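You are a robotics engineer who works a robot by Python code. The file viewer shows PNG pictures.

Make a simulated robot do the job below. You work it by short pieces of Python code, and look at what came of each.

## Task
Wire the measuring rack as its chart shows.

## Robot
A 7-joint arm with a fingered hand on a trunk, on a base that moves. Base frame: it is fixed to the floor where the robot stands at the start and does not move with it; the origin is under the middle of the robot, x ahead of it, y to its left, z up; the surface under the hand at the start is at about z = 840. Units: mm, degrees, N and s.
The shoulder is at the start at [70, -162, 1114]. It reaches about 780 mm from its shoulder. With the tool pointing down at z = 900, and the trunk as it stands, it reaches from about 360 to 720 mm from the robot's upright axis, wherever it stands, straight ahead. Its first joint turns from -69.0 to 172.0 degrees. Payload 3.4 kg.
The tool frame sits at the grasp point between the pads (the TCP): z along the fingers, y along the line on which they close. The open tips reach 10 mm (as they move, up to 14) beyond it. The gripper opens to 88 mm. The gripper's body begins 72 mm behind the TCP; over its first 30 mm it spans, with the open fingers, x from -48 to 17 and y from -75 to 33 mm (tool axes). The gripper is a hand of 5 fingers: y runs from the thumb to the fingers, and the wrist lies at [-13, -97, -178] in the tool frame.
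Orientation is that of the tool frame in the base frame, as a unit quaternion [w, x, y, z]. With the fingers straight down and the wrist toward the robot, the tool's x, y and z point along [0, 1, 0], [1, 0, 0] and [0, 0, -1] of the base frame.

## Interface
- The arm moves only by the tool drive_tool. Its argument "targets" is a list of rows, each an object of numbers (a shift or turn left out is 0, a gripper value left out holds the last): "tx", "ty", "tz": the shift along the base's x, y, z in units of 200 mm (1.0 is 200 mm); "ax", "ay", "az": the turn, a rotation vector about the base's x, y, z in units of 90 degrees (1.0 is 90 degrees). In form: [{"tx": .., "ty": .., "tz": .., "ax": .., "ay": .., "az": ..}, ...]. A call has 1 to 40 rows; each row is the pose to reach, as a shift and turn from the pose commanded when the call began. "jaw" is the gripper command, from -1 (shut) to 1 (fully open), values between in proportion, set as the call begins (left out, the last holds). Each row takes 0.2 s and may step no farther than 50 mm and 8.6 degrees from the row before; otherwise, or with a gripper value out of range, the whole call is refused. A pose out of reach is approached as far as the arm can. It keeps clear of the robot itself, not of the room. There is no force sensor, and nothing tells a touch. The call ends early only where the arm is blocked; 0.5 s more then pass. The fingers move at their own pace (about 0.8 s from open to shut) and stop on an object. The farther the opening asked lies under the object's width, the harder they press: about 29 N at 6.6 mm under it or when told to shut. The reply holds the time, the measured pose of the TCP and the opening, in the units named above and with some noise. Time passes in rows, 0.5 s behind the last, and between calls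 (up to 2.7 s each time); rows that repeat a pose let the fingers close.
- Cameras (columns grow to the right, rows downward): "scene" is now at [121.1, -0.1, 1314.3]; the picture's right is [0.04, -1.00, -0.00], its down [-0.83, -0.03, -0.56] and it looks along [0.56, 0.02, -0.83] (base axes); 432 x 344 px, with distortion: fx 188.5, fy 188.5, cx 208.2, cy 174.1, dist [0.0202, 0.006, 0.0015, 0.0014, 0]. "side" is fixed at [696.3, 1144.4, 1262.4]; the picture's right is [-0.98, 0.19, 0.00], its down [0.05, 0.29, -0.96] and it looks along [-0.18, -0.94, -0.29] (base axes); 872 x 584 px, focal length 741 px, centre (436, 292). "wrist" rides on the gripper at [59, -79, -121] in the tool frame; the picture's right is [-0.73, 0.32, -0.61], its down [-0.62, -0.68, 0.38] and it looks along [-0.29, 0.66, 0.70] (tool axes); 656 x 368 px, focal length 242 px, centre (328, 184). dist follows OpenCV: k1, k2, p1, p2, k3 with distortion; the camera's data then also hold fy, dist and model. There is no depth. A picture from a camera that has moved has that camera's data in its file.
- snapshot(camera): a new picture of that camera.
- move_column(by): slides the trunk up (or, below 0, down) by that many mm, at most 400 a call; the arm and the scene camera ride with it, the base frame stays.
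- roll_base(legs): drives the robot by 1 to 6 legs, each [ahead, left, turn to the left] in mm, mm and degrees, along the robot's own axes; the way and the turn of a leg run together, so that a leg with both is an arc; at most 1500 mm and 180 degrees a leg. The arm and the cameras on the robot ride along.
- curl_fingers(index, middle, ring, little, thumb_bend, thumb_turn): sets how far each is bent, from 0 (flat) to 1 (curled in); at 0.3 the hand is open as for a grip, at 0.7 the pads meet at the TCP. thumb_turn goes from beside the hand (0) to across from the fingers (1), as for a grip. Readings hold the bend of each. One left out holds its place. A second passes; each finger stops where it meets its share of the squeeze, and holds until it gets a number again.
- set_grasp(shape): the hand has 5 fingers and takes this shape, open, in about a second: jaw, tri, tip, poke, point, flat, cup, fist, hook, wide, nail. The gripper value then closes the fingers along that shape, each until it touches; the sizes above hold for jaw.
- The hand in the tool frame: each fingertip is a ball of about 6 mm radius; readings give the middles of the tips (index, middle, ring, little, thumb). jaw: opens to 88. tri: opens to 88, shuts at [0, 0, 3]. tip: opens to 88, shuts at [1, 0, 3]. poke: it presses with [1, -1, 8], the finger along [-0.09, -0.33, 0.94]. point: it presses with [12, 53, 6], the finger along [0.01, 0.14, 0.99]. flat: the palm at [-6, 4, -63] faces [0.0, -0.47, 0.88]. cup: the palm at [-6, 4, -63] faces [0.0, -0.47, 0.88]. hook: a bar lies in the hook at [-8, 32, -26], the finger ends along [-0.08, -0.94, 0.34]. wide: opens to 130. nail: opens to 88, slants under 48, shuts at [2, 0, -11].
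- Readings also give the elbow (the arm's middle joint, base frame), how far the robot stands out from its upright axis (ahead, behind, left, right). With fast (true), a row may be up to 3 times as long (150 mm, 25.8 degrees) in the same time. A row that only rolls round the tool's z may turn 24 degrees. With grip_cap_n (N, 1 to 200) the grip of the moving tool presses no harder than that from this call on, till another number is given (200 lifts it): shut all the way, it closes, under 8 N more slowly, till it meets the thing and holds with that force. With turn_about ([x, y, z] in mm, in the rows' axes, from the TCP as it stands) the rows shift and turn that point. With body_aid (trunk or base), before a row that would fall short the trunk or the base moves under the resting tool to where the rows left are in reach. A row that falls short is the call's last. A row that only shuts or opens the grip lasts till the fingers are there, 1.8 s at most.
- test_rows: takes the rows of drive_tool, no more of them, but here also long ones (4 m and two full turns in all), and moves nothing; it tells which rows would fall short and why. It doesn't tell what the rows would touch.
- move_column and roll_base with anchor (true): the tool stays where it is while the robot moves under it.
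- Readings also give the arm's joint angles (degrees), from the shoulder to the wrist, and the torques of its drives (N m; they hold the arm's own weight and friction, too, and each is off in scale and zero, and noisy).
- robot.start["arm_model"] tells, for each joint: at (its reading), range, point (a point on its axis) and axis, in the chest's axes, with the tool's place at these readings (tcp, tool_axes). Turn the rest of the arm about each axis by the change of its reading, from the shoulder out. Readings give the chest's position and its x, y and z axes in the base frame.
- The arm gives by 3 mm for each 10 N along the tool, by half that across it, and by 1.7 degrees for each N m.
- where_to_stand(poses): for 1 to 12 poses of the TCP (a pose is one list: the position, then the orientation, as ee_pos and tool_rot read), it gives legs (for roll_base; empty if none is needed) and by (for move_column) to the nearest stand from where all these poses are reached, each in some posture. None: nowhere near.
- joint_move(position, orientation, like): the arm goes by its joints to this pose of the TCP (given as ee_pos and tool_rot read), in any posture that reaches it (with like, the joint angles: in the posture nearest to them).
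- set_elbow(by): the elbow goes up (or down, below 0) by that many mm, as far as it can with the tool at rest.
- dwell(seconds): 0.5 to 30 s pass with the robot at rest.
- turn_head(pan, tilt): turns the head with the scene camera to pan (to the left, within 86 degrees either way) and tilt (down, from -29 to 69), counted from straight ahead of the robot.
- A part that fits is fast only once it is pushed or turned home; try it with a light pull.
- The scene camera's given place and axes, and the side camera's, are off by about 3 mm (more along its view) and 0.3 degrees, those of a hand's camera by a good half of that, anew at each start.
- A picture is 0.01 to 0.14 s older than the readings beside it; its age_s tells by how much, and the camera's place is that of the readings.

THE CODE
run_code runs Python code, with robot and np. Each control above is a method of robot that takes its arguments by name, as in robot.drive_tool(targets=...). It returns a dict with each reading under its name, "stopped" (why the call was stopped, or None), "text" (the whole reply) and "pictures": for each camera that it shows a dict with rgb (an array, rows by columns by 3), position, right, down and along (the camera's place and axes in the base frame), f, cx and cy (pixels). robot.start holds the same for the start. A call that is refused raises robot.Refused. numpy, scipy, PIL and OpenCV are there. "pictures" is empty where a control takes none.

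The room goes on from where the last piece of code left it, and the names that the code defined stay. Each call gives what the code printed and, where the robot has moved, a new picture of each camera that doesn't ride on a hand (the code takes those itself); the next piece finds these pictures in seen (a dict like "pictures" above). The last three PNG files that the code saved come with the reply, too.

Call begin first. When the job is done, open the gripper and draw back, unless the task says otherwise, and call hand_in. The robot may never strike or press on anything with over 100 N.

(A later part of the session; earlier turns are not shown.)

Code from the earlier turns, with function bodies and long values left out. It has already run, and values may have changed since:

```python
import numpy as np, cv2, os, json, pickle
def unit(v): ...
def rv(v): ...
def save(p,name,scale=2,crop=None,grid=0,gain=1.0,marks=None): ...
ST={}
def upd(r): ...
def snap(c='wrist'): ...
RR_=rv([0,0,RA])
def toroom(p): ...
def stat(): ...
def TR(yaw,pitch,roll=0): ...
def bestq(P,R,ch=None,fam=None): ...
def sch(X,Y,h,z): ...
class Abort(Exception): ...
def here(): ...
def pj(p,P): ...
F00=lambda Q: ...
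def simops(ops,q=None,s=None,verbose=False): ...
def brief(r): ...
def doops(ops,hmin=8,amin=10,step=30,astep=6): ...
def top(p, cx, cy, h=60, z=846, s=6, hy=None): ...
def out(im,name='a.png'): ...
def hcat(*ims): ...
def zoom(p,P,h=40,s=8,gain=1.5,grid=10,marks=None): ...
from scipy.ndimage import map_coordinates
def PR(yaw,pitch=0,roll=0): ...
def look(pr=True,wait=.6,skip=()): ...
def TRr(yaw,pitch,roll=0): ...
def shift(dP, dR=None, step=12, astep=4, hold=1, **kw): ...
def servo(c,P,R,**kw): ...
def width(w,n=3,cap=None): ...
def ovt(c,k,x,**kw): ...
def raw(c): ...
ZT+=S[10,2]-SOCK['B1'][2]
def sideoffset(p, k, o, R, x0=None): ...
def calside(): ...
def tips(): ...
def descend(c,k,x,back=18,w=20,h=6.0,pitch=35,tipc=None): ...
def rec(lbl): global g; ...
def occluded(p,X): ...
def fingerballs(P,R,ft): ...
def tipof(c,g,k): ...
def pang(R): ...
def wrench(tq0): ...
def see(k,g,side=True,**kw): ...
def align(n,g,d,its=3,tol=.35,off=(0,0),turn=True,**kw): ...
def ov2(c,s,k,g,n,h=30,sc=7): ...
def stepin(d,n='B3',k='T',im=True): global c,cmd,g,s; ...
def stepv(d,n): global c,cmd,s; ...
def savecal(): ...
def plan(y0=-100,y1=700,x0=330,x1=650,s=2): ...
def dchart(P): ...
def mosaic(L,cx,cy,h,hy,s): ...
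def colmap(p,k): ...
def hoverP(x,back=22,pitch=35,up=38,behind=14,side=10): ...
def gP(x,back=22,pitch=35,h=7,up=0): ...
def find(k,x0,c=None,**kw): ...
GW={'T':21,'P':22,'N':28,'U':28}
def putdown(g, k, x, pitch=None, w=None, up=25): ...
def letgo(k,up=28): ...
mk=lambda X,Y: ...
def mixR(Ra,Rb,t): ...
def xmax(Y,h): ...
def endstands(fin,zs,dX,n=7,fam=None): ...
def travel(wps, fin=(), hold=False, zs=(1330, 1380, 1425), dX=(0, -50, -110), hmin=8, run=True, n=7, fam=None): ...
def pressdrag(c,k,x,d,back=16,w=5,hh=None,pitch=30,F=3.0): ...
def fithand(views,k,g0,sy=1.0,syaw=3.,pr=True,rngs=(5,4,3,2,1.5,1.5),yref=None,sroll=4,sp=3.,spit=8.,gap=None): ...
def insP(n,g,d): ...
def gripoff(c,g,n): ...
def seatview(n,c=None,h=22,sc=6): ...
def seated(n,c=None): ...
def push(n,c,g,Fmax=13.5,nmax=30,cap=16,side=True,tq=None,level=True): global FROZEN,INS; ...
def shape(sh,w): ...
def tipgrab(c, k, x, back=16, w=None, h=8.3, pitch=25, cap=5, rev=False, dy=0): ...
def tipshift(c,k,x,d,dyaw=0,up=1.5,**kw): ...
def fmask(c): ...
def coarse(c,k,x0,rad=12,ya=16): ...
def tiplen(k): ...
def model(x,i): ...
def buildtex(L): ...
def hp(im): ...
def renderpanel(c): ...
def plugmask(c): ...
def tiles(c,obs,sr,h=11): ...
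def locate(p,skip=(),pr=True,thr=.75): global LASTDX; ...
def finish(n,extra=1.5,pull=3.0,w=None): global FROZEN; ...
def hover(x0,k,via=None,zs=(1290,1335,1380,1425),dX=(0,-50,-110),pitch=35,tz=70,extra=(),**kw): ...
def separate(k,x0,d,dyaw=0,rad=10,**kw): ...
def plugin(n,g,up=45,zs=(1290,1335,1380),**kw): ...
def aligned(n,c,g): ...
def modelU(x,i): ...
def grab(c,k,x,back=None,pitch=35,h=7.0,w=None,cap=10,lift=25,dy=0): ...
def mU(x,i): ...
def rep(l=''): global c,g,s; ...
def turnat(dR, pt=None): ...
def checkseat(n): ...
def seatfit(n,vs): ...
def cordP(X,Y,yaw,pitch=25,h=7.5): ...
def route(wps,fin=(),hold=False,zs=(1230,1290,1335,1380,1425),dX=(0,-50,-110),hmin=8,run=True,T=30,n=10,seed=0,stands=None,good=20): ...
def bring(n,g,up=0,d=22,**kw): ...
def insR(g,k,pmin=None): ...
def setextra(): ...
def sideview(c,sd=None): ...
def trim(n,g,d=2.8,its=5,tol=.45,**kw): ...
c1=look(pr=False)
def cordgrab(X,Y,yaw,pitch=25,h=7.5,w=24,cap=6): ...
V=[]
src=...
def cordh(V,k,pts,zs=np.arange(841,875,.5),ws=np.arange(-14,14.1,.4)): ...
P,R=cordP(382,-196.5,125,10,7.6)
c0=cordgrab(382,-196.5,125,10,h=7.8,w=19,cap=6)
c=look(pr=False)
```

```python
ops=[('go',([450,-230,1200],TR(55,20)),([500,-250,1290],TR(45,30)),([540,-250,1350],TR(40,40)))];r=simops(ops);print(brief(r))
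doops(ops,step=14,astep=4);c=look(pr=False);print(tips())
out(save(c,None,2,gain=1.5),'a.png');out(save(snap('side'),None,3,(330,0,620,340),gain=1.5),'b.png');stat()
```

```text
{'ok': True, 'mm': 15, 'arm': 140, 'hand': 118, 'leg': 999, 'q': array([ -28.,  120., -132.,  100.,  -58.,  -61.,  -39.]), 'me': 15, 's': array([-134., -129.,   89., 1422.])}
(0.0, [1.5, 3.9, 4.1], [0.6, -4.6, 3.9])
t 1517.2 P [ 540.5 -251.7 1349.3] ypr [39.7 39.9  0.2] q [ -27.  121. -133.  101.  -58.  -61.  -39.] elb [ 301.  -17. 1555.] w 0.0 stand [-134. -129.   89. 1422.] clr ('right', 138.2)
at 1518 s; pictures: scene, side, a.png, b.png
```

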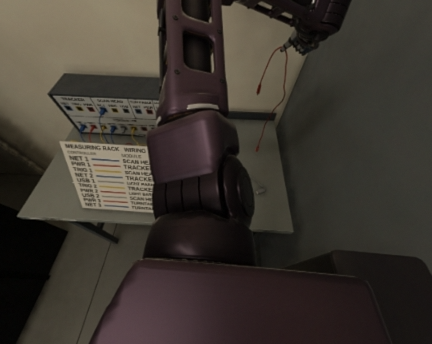

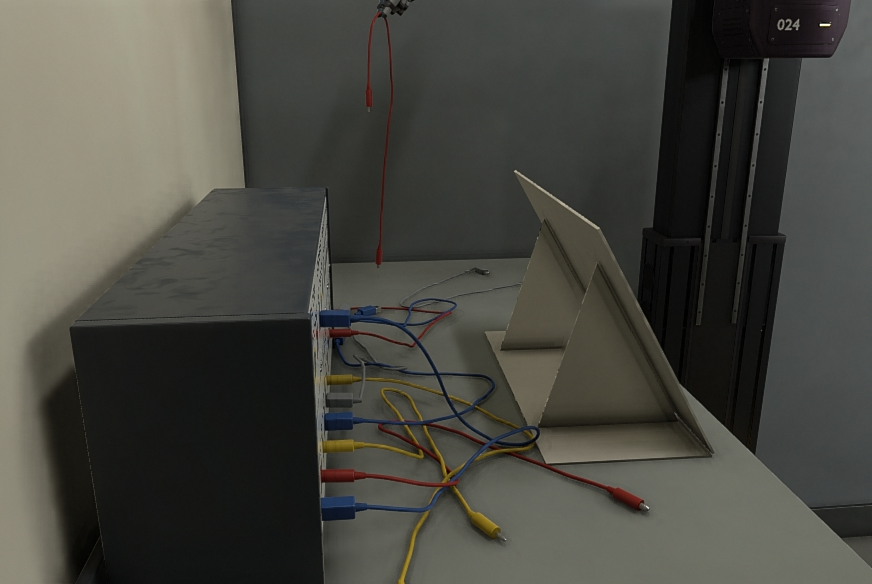

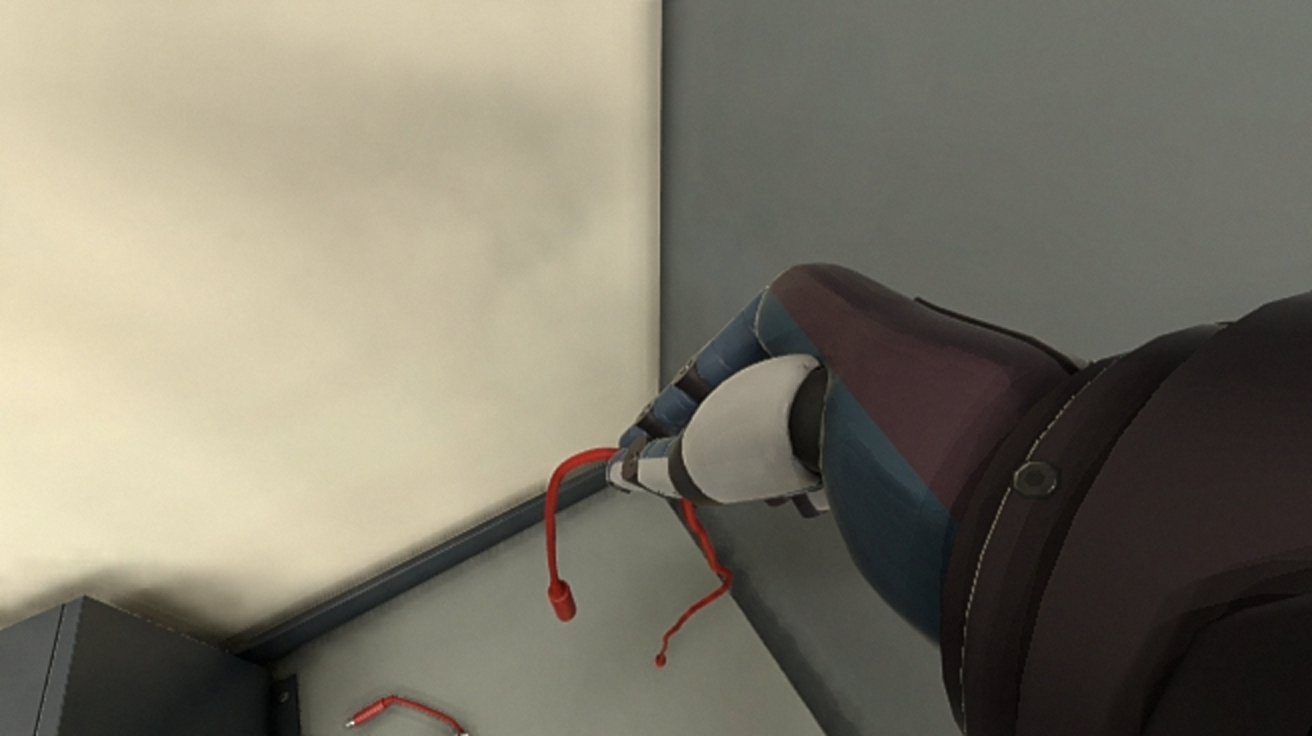

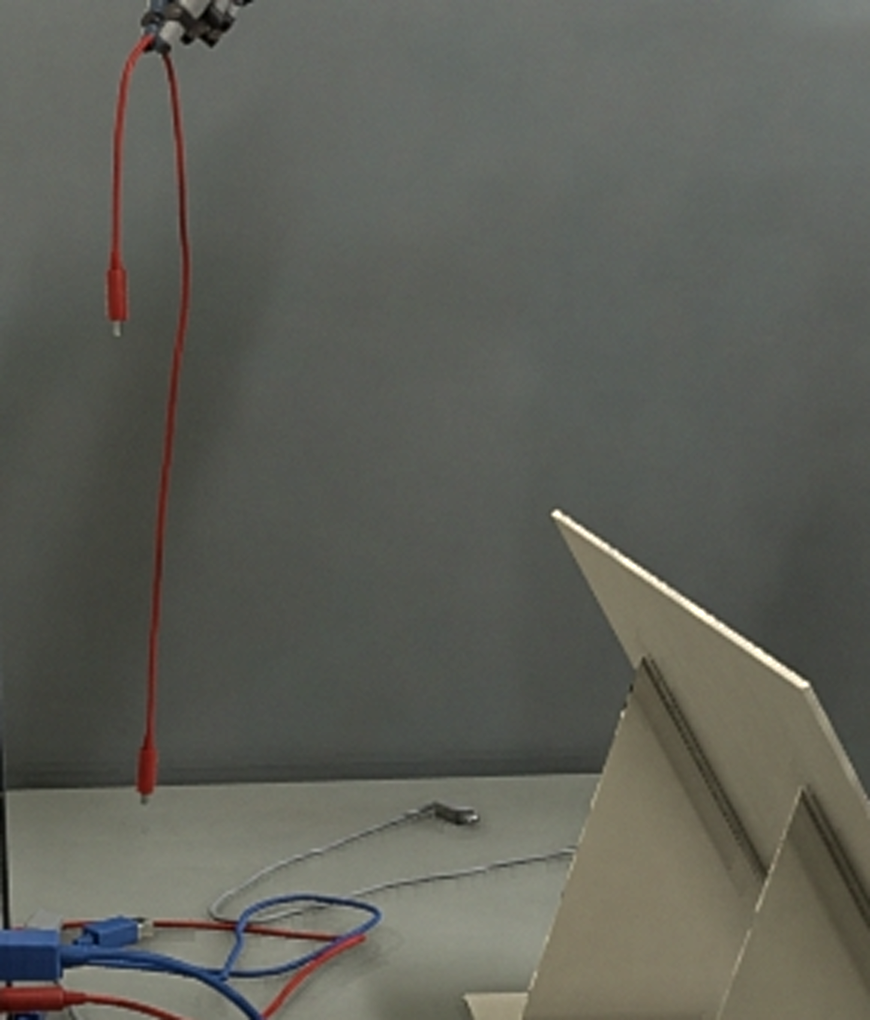

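```python
s=sideview(c)
def sideat(u,v,Y):
    o=toroom(s['position']);d=toroom(unit(np.array(s['along'])+np.array(s['right'])*(u-s['cx'])/s['f']+np.array(s['down'])*(v-s['cy'])/s['f']));return o+d*(Y-o[1])/d[1]
print(sideat(378,268,-265).round(0),sideat(369,111,-225).round(0))
wp=[([700,-235,1345],TR(35,45)),([690,-245,1300],TR(35,42)),([640,-280,1220],TR(40,32)),([570,-310,1120],TR(50,20)),([530,-315,1050],TR(60,12)),([480,-315,970],TR(60,10)),([440,-320,900],TR(50,10)),([430,-320,862],TR(45,10))]
for ops in([('go',*wp)],[('anchor',-80,-129),('go',*wp)],[('anchor',-110,-129),('go',*wp)]):
    print(brief(simops(ops)))
```

```text
[ 557. -265.  862.] [ 569. -225. 1175.]
{'ok': True, 'mm': 6, 'arm': 86, 'hand': 41, 'leg': 999, 'q': array([ -12.,   55., -127.,   51.,  -14.,  -29.,  -84.]), 'me': 20, 's': array([-134., -129.,   89., 1422.])}
{'ok': True, 'mm': 12, 'arm': 86, 'hand': 41, 'leg': 146, 'q': array([ -16.,   58., -114.,   65.,   -8.,  -40., -101.]), 'me': 33, 's': array([ -80., -129.,   89., 1422.])}
{'ok': True, 'mm': 14, 'arm': 86, 'hand': 41, 'leg': 171, 'q': array([ -14.,   57., -120.,   58.,  -11.,  -33.,  -94.]), 'me': 27, 's': array([-110., -129.,   89., 1422.])}
at 1521 s; pictures: none, as the robot has not moved
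```

```python
doops([('anchor',-110,-129),('go',wp[0])],step=12,astep=3);upd(robot.dwell(seconds=2))
doops([('go',*wp[1:])],step=14,astep=4);width(22,5);shift([0,0,60],step=10)
doops([('go',([520,-230,1010],TR(30,0)))]);c1=look(pr=False);out(save(c1,None,2,gain=1.6),'a.png');out(plan(-400,200,200,680,2),'b.png');stat()
```

```text
Traceback (most recent call last):
  File "code187", line 3, in <module>
    doops([('go',([520,-230,1010],TR(30,0)))]);c1=look(pr=False);out(save(c1,None,2,gain=1.6),'a.png');out(plan(-400,200,200,680,2),'b.png');stat()
    ~~~~~^^^^^^^^^^^^^^^^^^^^^^^^^^^^^^^^^^^^^
Abort: op 0 {'ok': False, 'mm': 1, 'arm': 148, 'hand': 85, 'leg': 999, 'q': array([ -65.,   96.,  -52.,   80.,   57.,   -7., -171.]), 'me': 1, 's': array([-111., -129.,   89., 1423.])}
at 1542 s; pictures: scene, side
```

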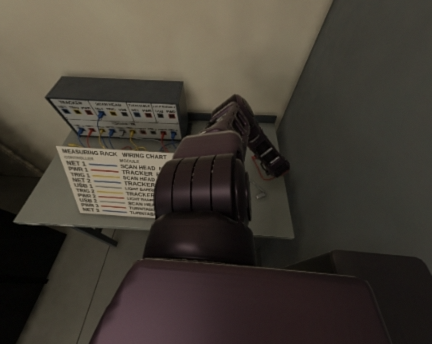

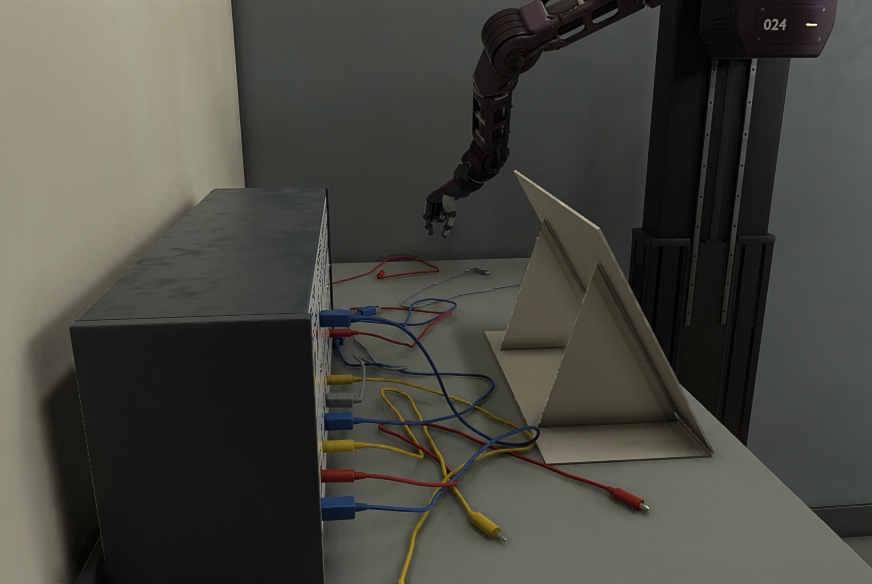

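```python
route([([500,-190,1000],TR(35,8))],zs=(1290,1350,1423),dX=(0,-50,-135),T=20);c1=look(pr=False);out(save(c1,None,2,gain=1.6),'a.png');out(top(c1,560,-230,h=220,hy=200,s=2,z=844),'b.png');stat()
```

```text
route 12 30.3 ['base', 'anchor', 'go'] [ -25.   60.   89. 1423.] mm 24 24 arm 81 81 hand 92 ex 0 q [ -23.   76. -118.   87.  -26.  -42.  -80.]
t 1548.9 P [ 499.3 -190.7  998.1] ypr [35.2  8.1  0.4] q [ -25.   76. -117.   86.  -27.  -42.  -79.] elb [ 425.   75. 1337.] w 25.8 stand [ -27.   61.   89. 1423.] clr ('chart', 132.3)
at 1549 s; pictures: scene, side, a.png, b.png
```

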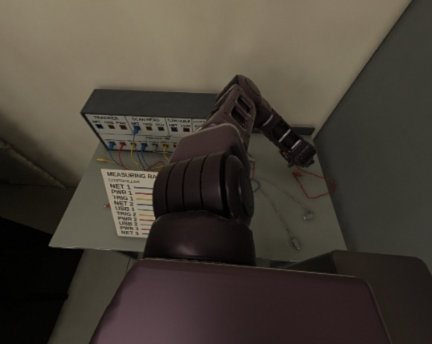

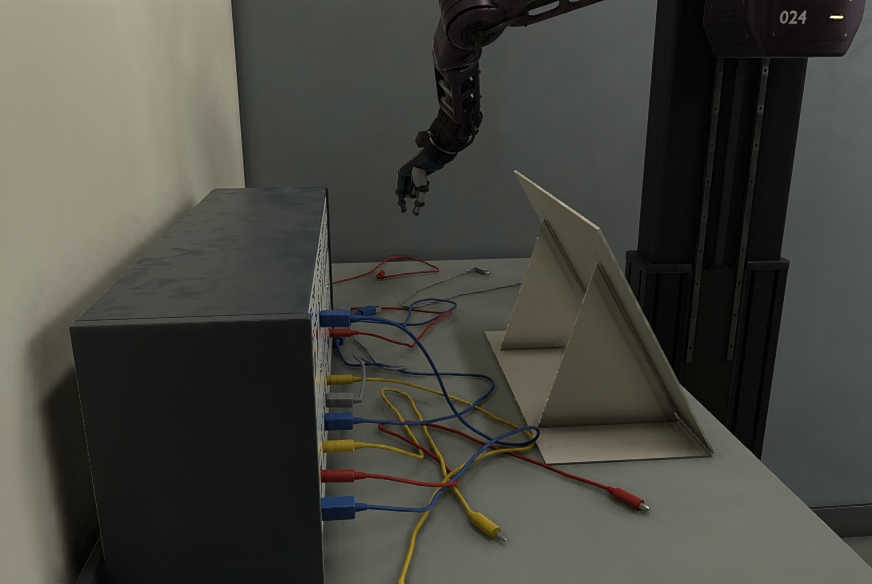

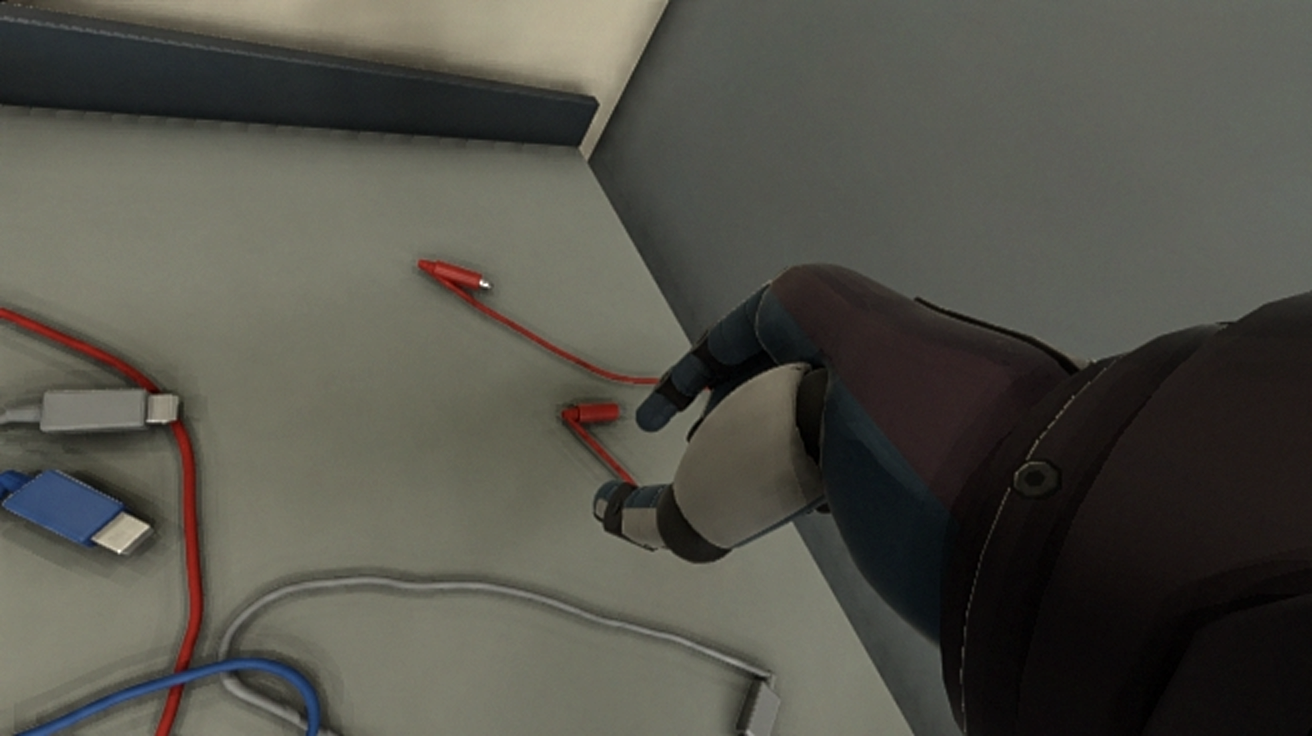

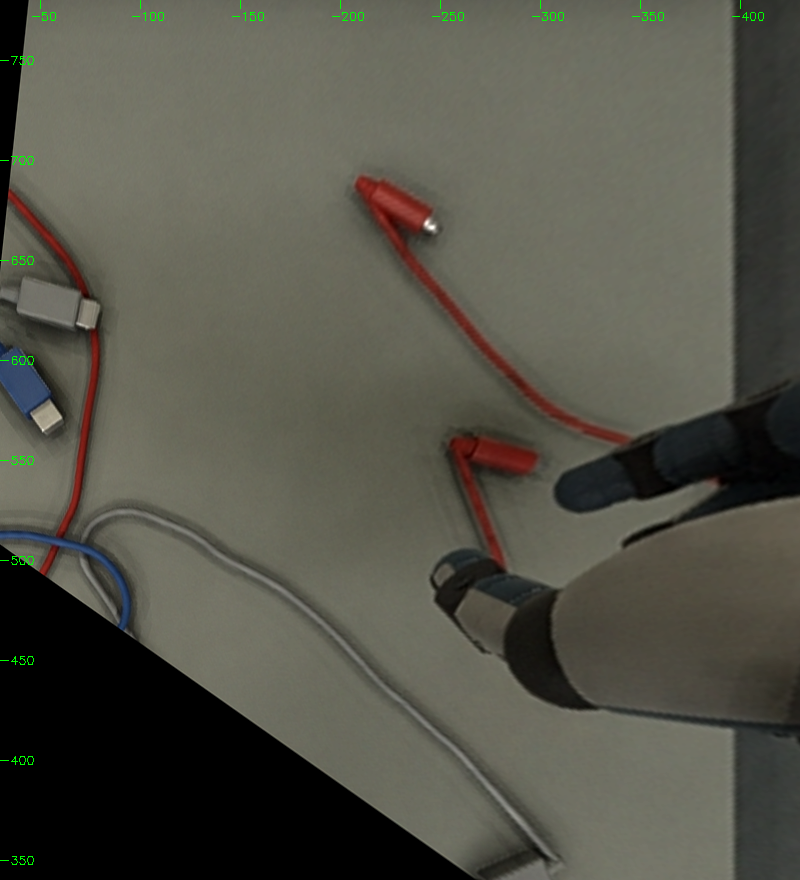

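```python
x0=[671,-241,-120]
def tp(x,back,rev,pitch=10,up=0):
    g=np.array(x[:2])-PR(x[2])[:2,0]*back;return cordP(g[0],g[1],x[2]+(180 if rev else 0),pitch,8.6+up)
def swing(x,a):
    r=np.array(x[:2])-PR(x[2])[:2,0]*40;f=r+PR(x[2]+a)[:2,0]*40;return [f[0],f[1],x[2]+a]
for rev,a in((True,90),(False,120)):
    fin=[tp(swing(x0,a*t),10,rev) for t in(0,.5,1)]
    try:
        ops=route([tp(x0,10,rev,up=90),tp(x0,10,rev,up=40)],fin,zs=(1200,1250,1300),run=False,T=20)
        globals()['ops_%d'%rev]=ops
    except Abort as e: print(rev,e)
```

```text
True no stand
False no stand
at 1549 s; pictures: none, as the robot has not moved
```

```python
for yaw in(-120,-90,-60,-30,0,30,60,90,120,150):
    P,R=cordP(690,-235,yaw,10,8.6);E=endstands([(P,R)],(1150,1220,1290),(0,-50),2)
    print(yaw,[(round(float(e[0])),)+e[1:] for e in E],None if not E else bestq(P,R,sch(E[0][1],E[0][2],90,E[0][3]),fam=F00)[1].round(0))
```

```text
-120 [] None
-90 [] None
-60 [] None
-30 [(14, 25, -124, 1150), (10, 25, -54, 1220)] [  28.  102. -125.   53.  144.  -60.  138.]
0 [(29, 25, -125, 1290), (26, 25, -125, 1150)] [-32.  82. -70.  51. 129. -32. 136.]
30 [(25, 25, 15, 1290), (21, -25, -55, 1220)] [ -33.   64. -116.   36.  -87.  -19.   -1.]
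60 [(29, 25, -55, 1290), (29, 25, -125, 1290)] [ -29.   71. -111.   52.  -47.  -34.  -72.]
90 [(29, 25, -125, 1290), (27, 25, -125, 1220)] [ -26.   73. -112.   52.  -52.  -50.  -92.]
120 [(13, 25, -90, 1220), (10, 25, -55, 1150)] [ 115.  136. -128.   19.  145.  -58.  -70.]
150 [] None
at 1549 s; pictures: none, as the robot has not moved
```

```python
cands={}
for name,xe in(('cw',[600,-140,-235]),('ccw',[640,-170,-25])):
    fin=[tp(x0,12,True)]+[tp(np.array(x0)+(np.array(xe)-x0)*t,12,True,up=12) for t in(.01,.33,.66,1)]+[tp(xe,12,True)]
    try: cands[name]=(route([tp(x0,12,True,up=90),tp(x0,12,True,up=40)],fin,stands=[(25,Y,z) for Y in(-130,-90,-50) for z in(1220,1260,1300,1340)],run=False,T=25),fin)
    except Abort as e: print(name,e)
```

```text
route 29 0.7 ['go', 'acol', 'base', 'anchor', 'go', 'go'] [  25.  -50.   89. 1220.] mm 16 1 arm 67 57 hand 69 ex 12 q [-65.  96. -52.  61.  -2.  57. -33.]
route 53 8.7 ['go', 'acol', 'anchor', 'go', 'base', 'anchor', 'go', 'go'] [  25. -130.   89. 1300.] mm 18 8 arm 115 119 hand 69 ex 15 q [ -37.   68.  -86.   34.  -96.  -72. -121.]
at 1549 s; pictures: none, as the robot has not moved
```

```python
V=[c1]
for Pq,Rq in[([440,-260,940],TR(35,8)),([480,-300,930],TR(75,5))]:
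    ops=[('go',(Pq,Rq))];r=simops(ops);print(brief(r))
    if not(r['ok'] and r['mm']>8): route([(np.array(Pq,float),Rq)],zs=(1290,1350),T=15)
    else: doops(ops)
    V.append(look(pr=False))
out(hcat(*[top(v,530,-300,h=170,hy=120,s=3,z=842) for v in V[1:]]));stat()
```

```text
{'ok': True, 'mm': 30, 'arm': 105, 'hand': 119, 'leg': 999, 'q': array([ -32.,   56., -117.,   69.,  -22.,  -45.,  -75.]), 'me': 30, 's': array([ -27.,   61.,   89., 1423.])}
{'ok': False, 'mm': 1, 'arm': 86, 'hand': 87, 'leg': 999, 'q': array([ -52.,   26., -119.,    3.,  -31.,  -43.,  -76.]), 'me': 1, 's': array([ -27.,   61.,   89., 1423.])}
route 12 28.1 ['acol', 'base', 'anchor', 'go'] [ -85.   20.   89. 1350.] mm 21 21 arm 81 81 hand 79 ex 1 q [ -45.   51. -122.   43.  -34.  -60.  -80.]
t 1558.7 P [ 481.2 -301.1  931.9] ypr [75.   4.7  0.1] q [ -46.   51. -121.   43.  -35.  -60.  -80.] elb [ 299.  -70. 1216.] w 25.8 stand [ -84.   21.   89. 1352.] clr ('right', 92.6)
at 1559 s; pictures: scene, side, a.png
```

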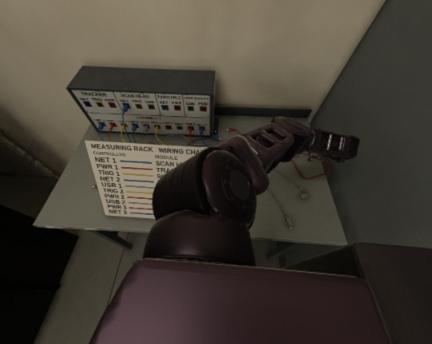

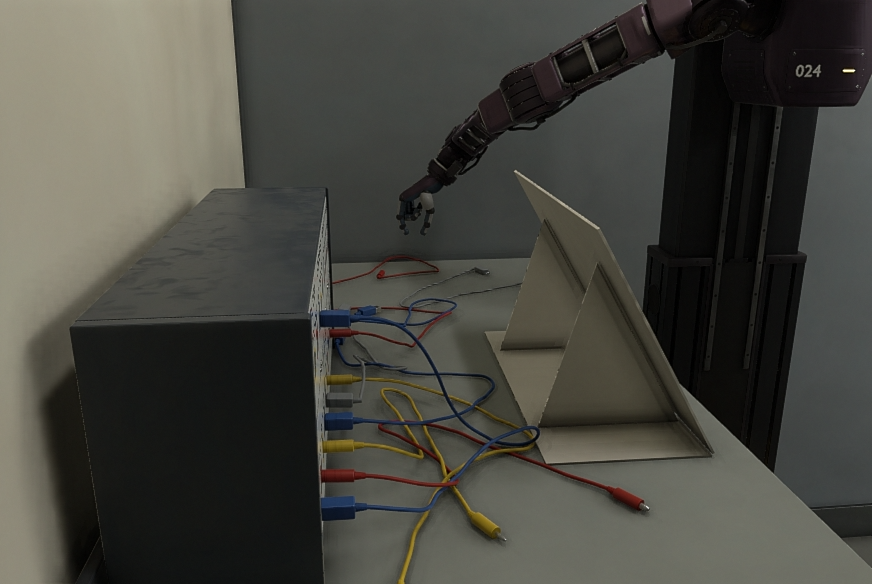

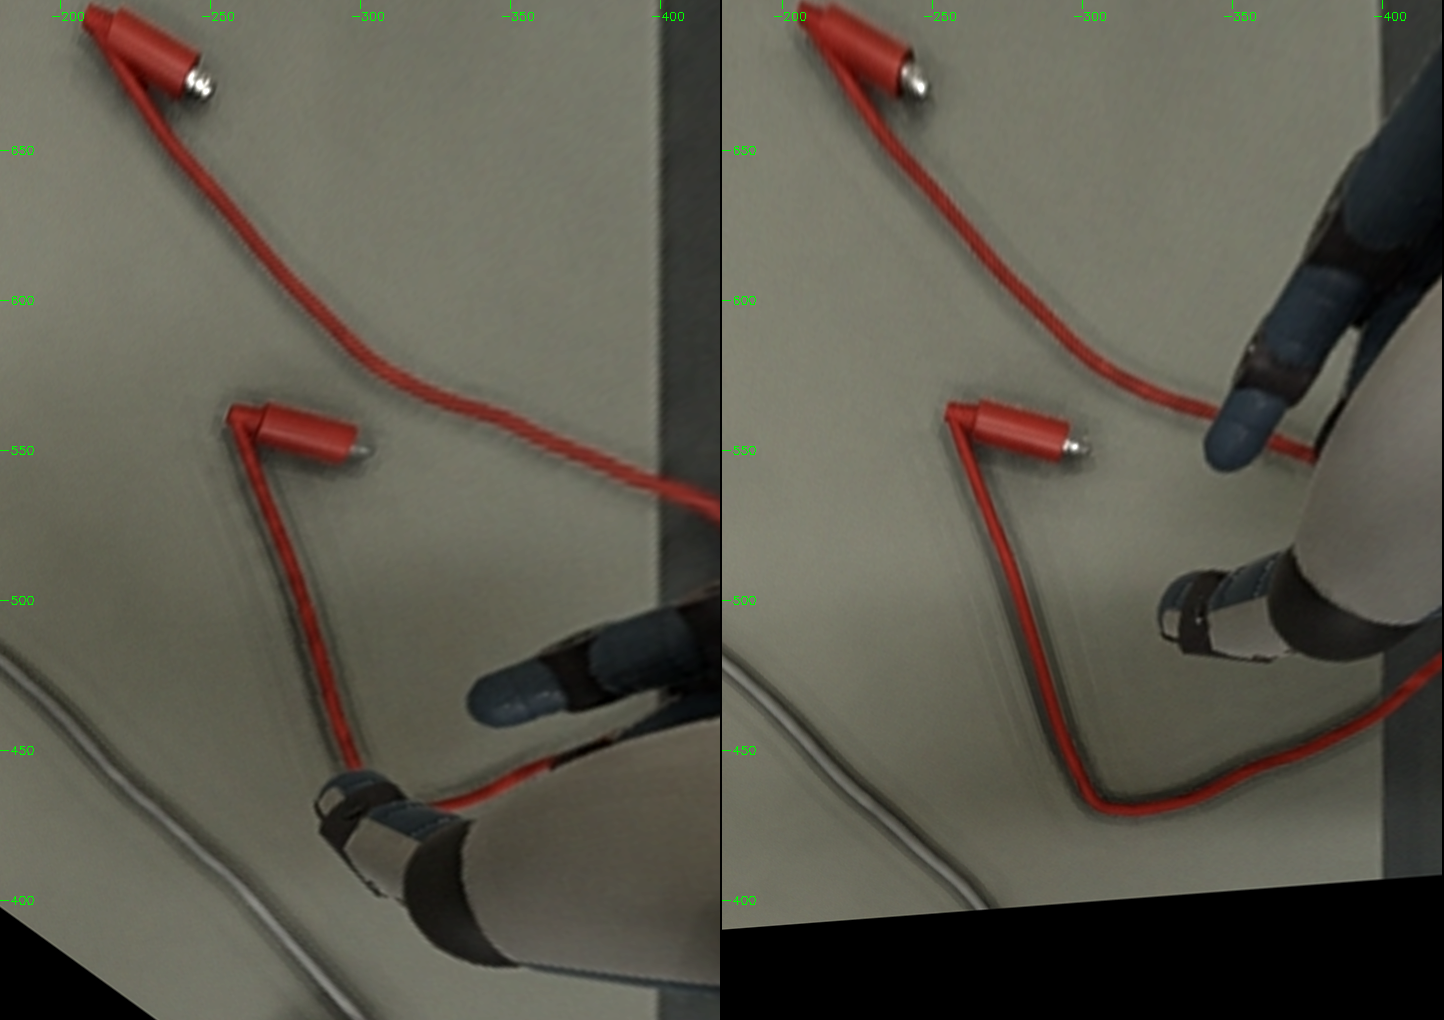

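```python
H=cordh(V,'P',[(630,-254,-140),(610,-272,-138),(595,-286,-135),(580,-302,-125),(570,-322,-112)]);print(H.round(1))
p=H[1];print(p[2]-ZT)
fin=[cordP(p[0],p[1],42,15,7.8),cordP(p[0]-10,p[1]-4,42,15,32),cordP(p[0]-105,p[1]-40,30,15,30),cordP(p[0]-110,p[1]-40,30,15,10)]
ops=route([cordP(p[0],p[1],42,15,95),cordP(p[0],p[1],42,15,50)],fin,zs=(1260,1300,1340),T=20,run=False)
```

```text
[[ 626.5 -249.9  850.2    0.4]
 [ 606.3 -267.9  849.2    0.4]
 [ 591.4 -282.4  849.3    0.4]
 [ 575.5 -298.9  849.3    0.4]
 [ 564.5 -319.8  848.4    0.4]]
9.912757687605108
route 12 30.3 ['base', 'anchor', 'go', 'go'] [ -25. -128.   89. 1352.] mm 14 32 arm 102 133 hand 67 ex 0 q [ -12.   71. -114.   83.   -4.  -40.  -96.]
at 1559 s; pictures: none, as the robot has not moved
```

```python
doops(ops);c0=cordgrab(p[0],p[1],42,15,h=9.5,w=22,cap=6);shift([-4,-2,18],step=6);c=look(pr=False);im=hcat(zoom(c0,p[:3],60,4,gain=1.6),zoom(c,c['P'],60,4,gain=1.6))
doops([('go',fin[2])],hmin=5,step=10);c=look(pr=False);out(hcat(im,top(c,590,-290,h=110,hy=90,s=3,z=844)));stat()
```

```text
cord down [-0.7  0.2 -1.8] F [ 1.1 -0.5 -2.8] [ 2.5 -1.  -3.8]
(0.1, [1.9, 2.3, 2.9], [-1.2, -4.2, 3.5]) [ 3.4 -2.  -6. ]
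t 1583.0 P [ 500.  -310.3  872.2] ypr [30.1 14.9 -0. ] q [ -17.   75. -109.   88.   -6.  -42.  -96.] elb [ 425. -104. 1255.] w 0.1 stand [ -25. -127.   89. 1352.] clr ('right', 140.2)
at 1583 s; pictures: scene, side, a.png
```

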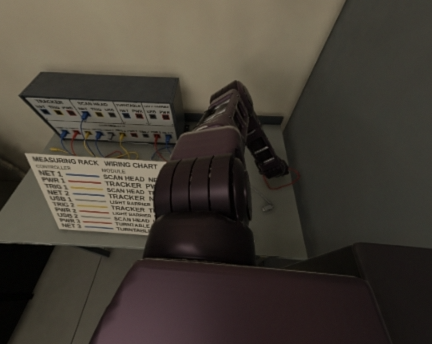

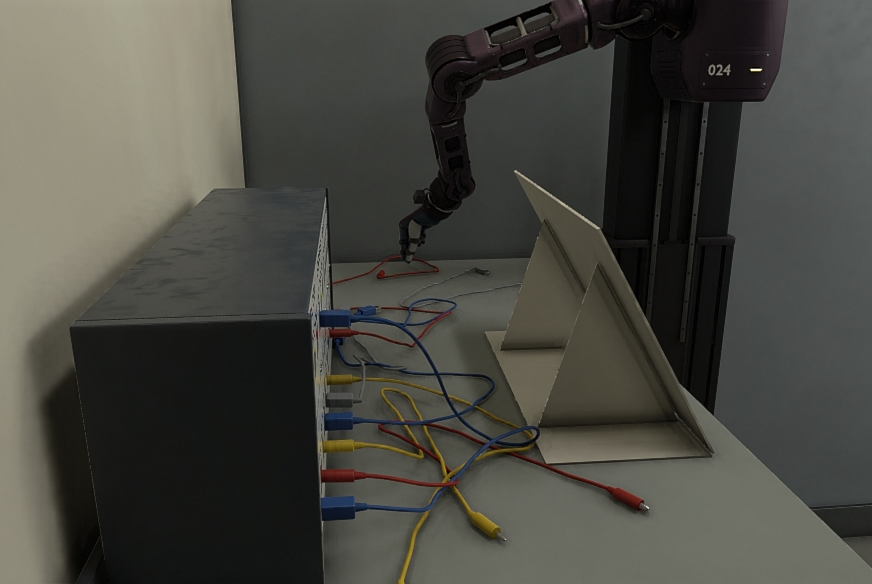

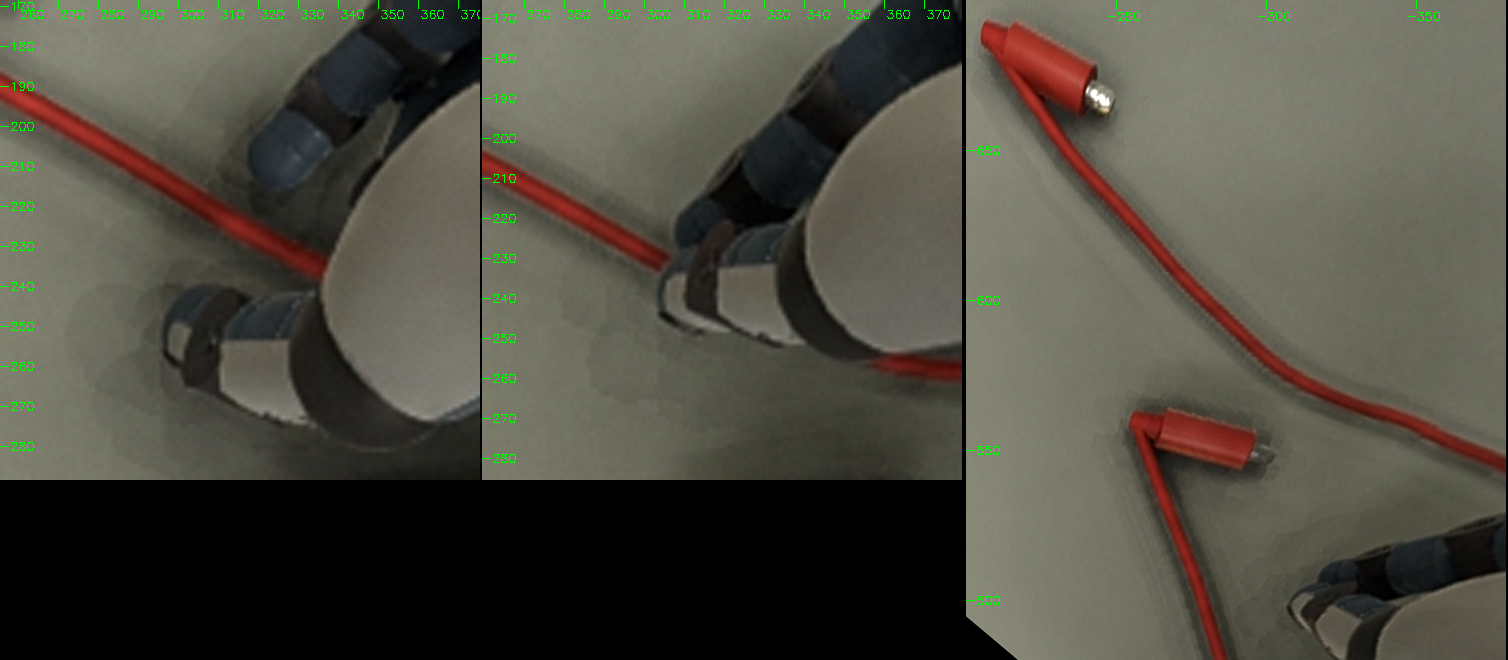

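```python
src='''
def touchdown(maxd=14,F=2.2):
    tq=np.array(ST['joint torques'])
    for i in range(int(maxd/1.5)):
        shift([0,0,-1.5]);f=wrench(tq)
        if f[2]<-F: return -f[2]
    return 0
def ball(c=None):
    P,R=here();return P+(RR_.T@R)@np.array(ST['fingertips'][0])
def pokeP(X,Y,yaw,h,pitch=10):
    R=TRr(yaw,pitch);return np.array([X,Y,ZT+h])-R@np.array(ST['fingertips'][0]),RR_@R
def sweep(pts,yaw,pitch=10,clear=2.5,step=6):
    # pts: fingertip way on the table
    ys=np.broadcast_to(yaw,len(pts))
    doops([('go',pokeP(*pts[0],ys[0],45,pitch))],hmin=5);c=look(pr=False);P,R=pokeP(*pts[0],ys[0],15,pitch);servo(c,P,RR_.T@R,step=7)
    f=touchdown();z=ball()[2];shift([0,0,clear+f*.45]);print('touch',round(f,1),'at',round(z-ZT,1),'run at',round(ball()[2]-ZT,1))
    for i in range(1,len(pts)):
        dR=rv([0,0,ys[i]-ys[i-1]]);shift([pts[i][0]-pts[i-1][0],pts[i][1]-pts[i-1][1],0],dR,step=step,hold=0)
    shift([0,0,0]);c=look(pr=False);shift([0,0,35],step=8);return c
'''
open('lib45.py','w').write(src);exec(src)
shift([0,0,25]);doops([('go',cordP(640,-265,55,10,50))]);upd(robot.set_grasp(shape='poke'));print(ST['fingertips'])
c,x=find('P',x0,rad=8,ya=14);ctr=x[:2]-PR(x[3])[:2,0]*30
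pts=[ctr+29*PR(a)[:2,0] for a in np.arange(x[3]-29,x[3]+125,15)];print(np.round(pts))
r=simops([('go',*[pokeP(*p,55,8.5) for p in pts])]);print(brief(r));out(ovt(c,'P',x,h=50,s=5,gain=1.7))
```

```text
[[0.9, 3.9, 4.1], [-7.9, -3.1, -37.6], [-20.3, -4.2, -43.2], [-32.3, -7.6, -46.7], [8.9, 0.9, -32.0]]
found [ 668.5 -240.8  844.8 -118.9   -0.     0. ] score 0.84
[[ 658. -230.]
 [ 663. -236.]
 [ 669. -240.]
 [ 677. -243.]
 [ 684. -244.]
 [ 692. -242.]
 [ 698. -239.]
 [ 704. -234.]
 [ 709. -228.]
 [ 711. -221.]
 [ 712. -213.]]
{'ok': False, 'mm': 10, 'arm': 138, 'hand': 29, 'leg': 999, 'q': array([ -23.,   55., -112.,   12., -112.,  -13.,    0.]), 'me': 10, 's': array([ -24., -127.,   89., 1352.])}
at 1590 s; pictures: scene, side, a.png
```

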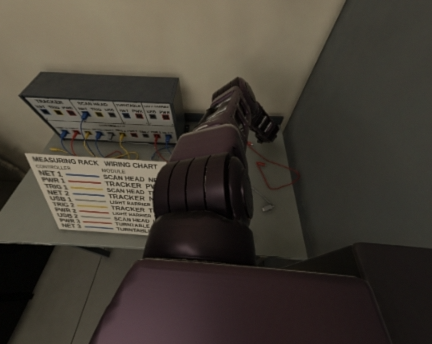

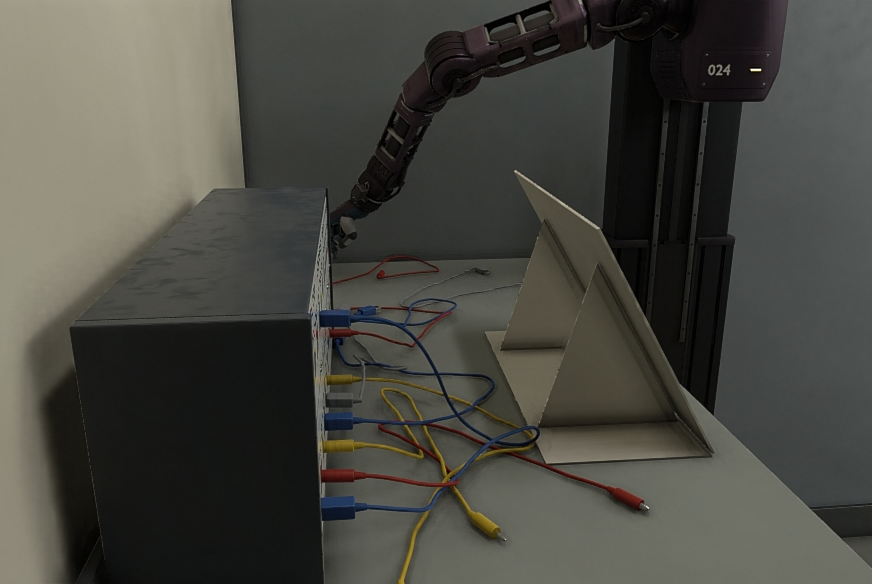

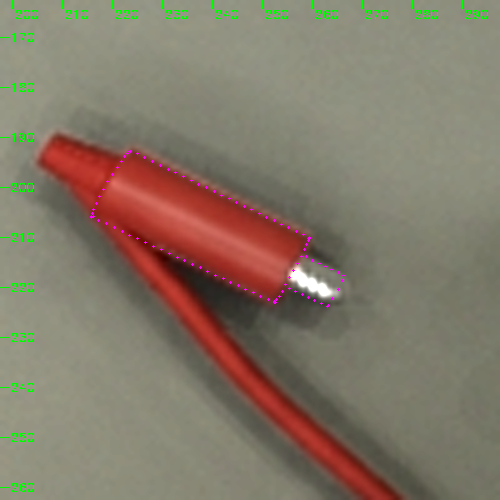

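```python
pts=[np.array([653,-248.]),np.array([659,-238.])]+pts[2:]
ops=[('anchor',25,-127),('acol',1280)];r=simops(ops+[('go',*[pokeP(*p,55,8.5) for p in pts])]);print(brief(r))
doops(ops);c=sweep(pts,55);doops([('go',hoverP([712,-200,30],22,up=48,pitch=25))],hmin=5);c2=look(pr=False)
out(hcat(top(c,690,-215,h=50,hy=60,s=5),top(c2,690,-215,h=50,hy=60,s=5)));stat()
```

```text
{'ok': True, 'mm': 37, 'arm': 138, 'hand': 29, 'leg': 68, 'q': array([ -14.,   85., -105.,   65.,  -32.,  -19.,  -98.]), 'me': 42, 's': array([  25., -127.,   89., 1280.])}
touch 4.0 at 6.7 run at 9.0
t 1613.3 P [ 688.4 -226.3  883.9] ypr [30.1 25.2 -0.1] q [ -18.   92.  -98.   84.   -2.  -28. -102.] elb [ 494.  -72. 1269.] w 0.1 stand [  26. -126.   89. 1280.] clr ('chart', 153.6)
at 1613 s; pictures: scene, side, a.png
```

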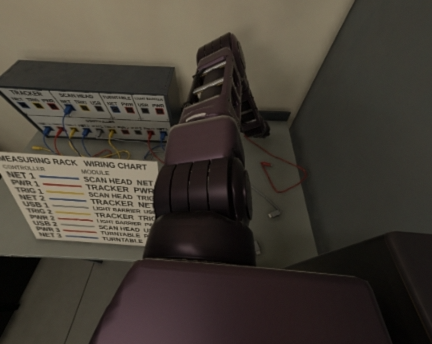

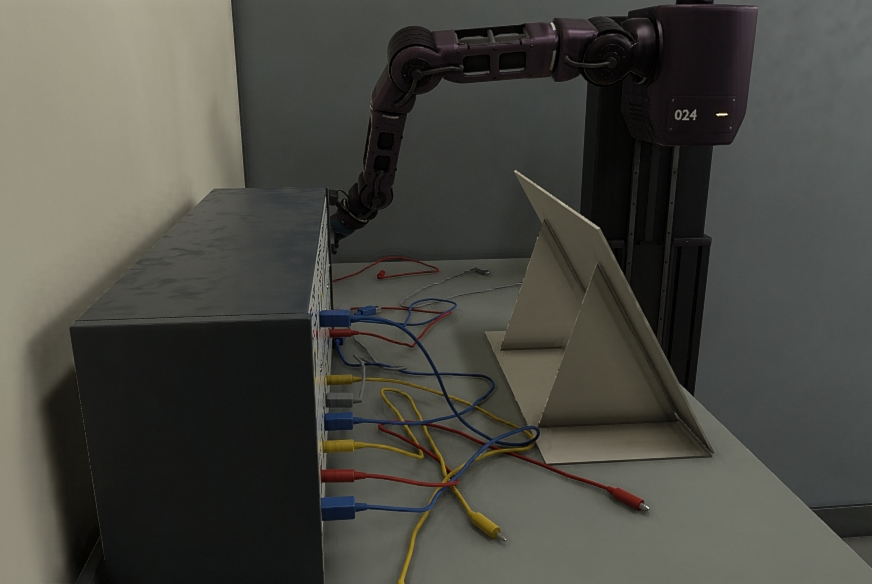

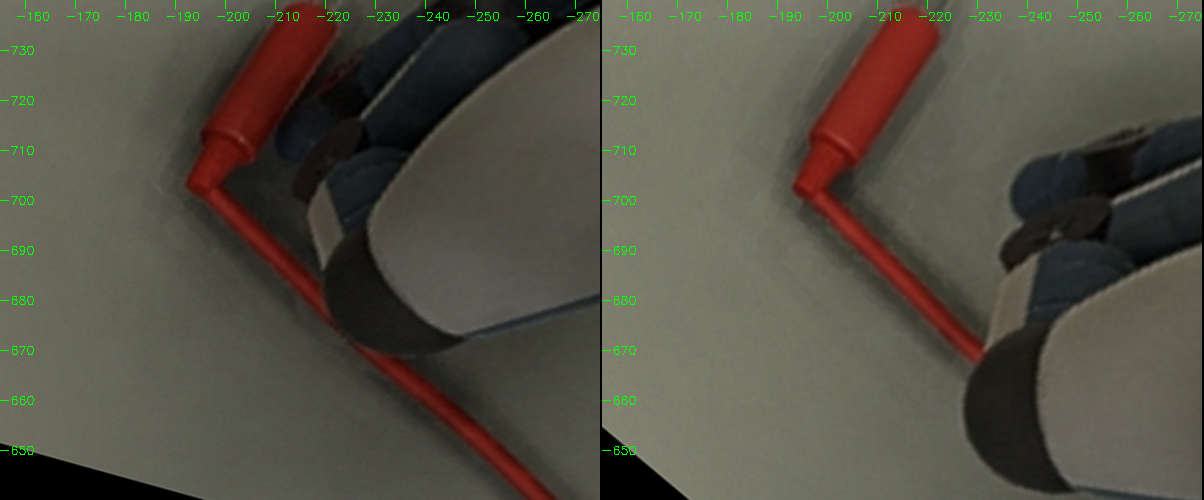

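```python
c,x=find('P',[735,-217,-33],rad=8,ya=14);ctr=x[:2]-PR(x[3])[:2,0]*36
pts=[ctr+(36+4*i/7)*PR(a)[:2,0]+np.array([0,1.2*i]) for i,a in enumerate(np.linspace(x[3]-27,22,8))];print(np.round(pts))
r=simops([('go',*[pokeP(*p,50,8.5) for p in pts])]);print(brief(r))
c=sweep(pts,50);doops([('go',hoverP([740,-165,35],22,up=48,pitch=30))],hmin=5);shape('nail',GW['P']);c2=look(pr=False)
out(hcat(top(c,720,-180,h=50,hy=60,s=5),top(c2,720,-180,h=50,hy=60,s=5)));stat()
```

```text
found [ 734.9 -217.9  844.8  -33.9    0.     0. ] score 0.93
[[ 723. -229.]
 [ 729. -224.]
 [ 735. -218.]
 [ 739. -210.]
 [ 742. -202.]
 [ 744. -193.]
 [ 744. -184.]
 [ 742. -174.]]
{'ok': True, 'mm': 27, 'arm': 134, 'hand': 28, 'leg': 999, 'q': array([   7.,   84., -120.,   56.,  -16.,   -5., -111.]), 'me': 27, 's': array([  26., -126.,   89., 1280.])}
touch 5.2 at 8.0 run at 8.0
t 1637.7 P [ 719.4 -192.2  882.7] ypr [35.1 30.   0.2] q [  22.   92. -133.   78.   -4.  -30. -104.] elb [ 493.  -75. 1264.] w 21.7 stand [  26. -126.   89. 1281.] clr ('table', 147.0)
at 1638 s; pictures: scene, side, a.png
```

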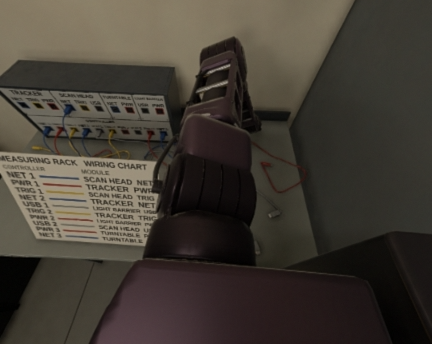

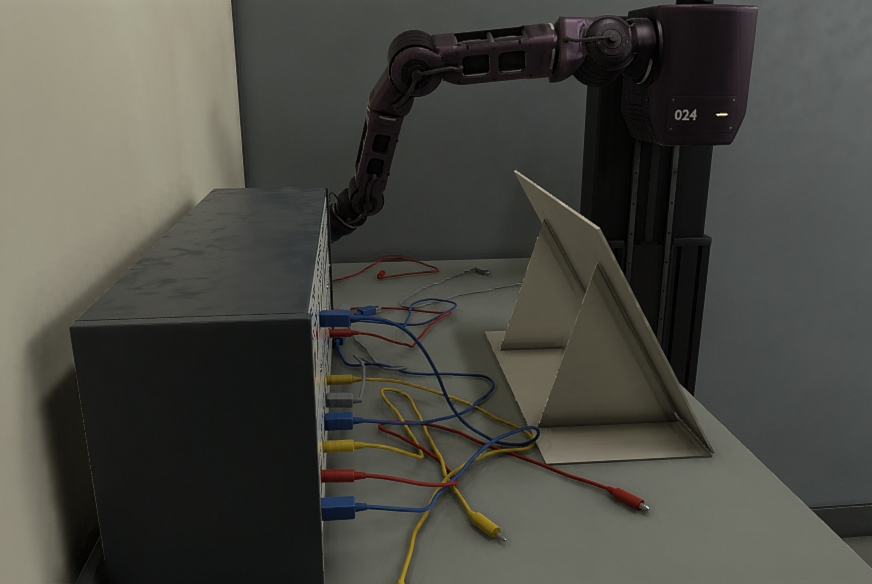

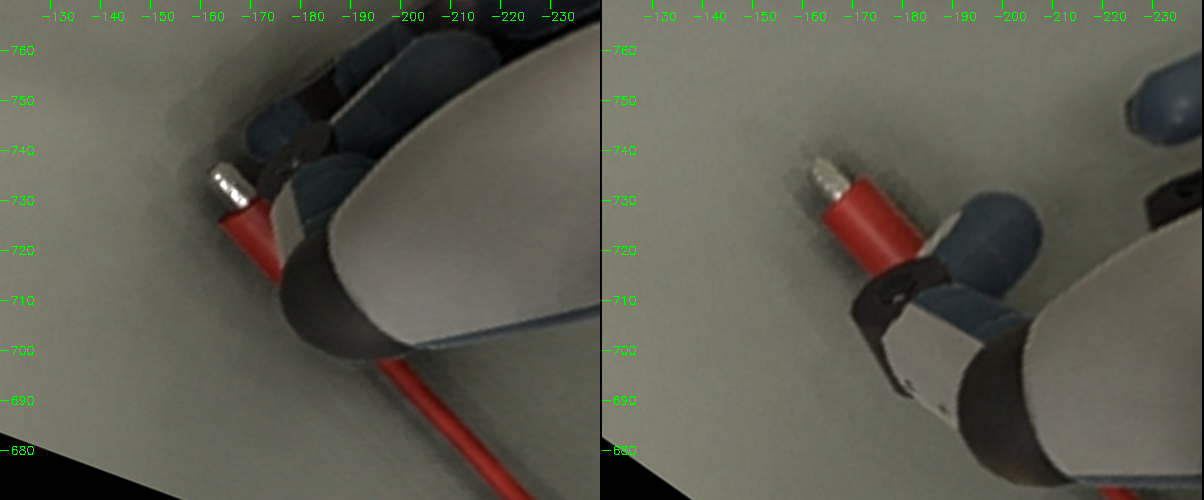

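```python
c,x=find('P',[730,-169,42],rad=8,ya=14);P,R=gP(x[[0,1,3]],22);r=simops([('go',(P,R))]);print(brief(r));assert r['ok'] and r['mm']>4
c,g,im=grab(c,'P',x);out(im,'a.png')
shift([-15,-10,45],step=10);route([([575,-120,975],TR(10,30))],hold=True,zs=(1290,1335),T=15)
c,s,g=see('P',g);print(g.round(1),tips())
```

```text
found [ 730.6 -168.6  844.8   41.5   -0.     0. ] score 0.91
{'ok': True, 'mm': 9, 'arm': 90, 'hand': -4, 'leg': 999, 'q': array([  15.,   77., -138.,   68.,  -10.,  -38.,  -85.]), 'me': 9, 's': array([  26., -126.,   89., 1281.])}
down err [ 1.1 -1.5 -0.6] F [ 1.1 -0.3 -1. ]
hold [18.9 -2.1  0.4  0.5  2.5  0.1] (5.6, [2.1, 7.8, -10.4], [2.3, -12.3, -11.4])
route 12 30.8 ['anchor', 'go', 'base', 'go'] [ -25.  -80.   89. 1282.] mm 21 21 arm 98 98 hand 71 ex 0 q [   4.  114.  -98.  113.   41.  -44. -134.]
[19.9 -3.  -1.7  1.3  5.8  0.1] (5.6, [3.0, 6.8, -9.9], [2.3, -12.3, -11.4])
at 1656 s; pictures: scene, side, a.png
```

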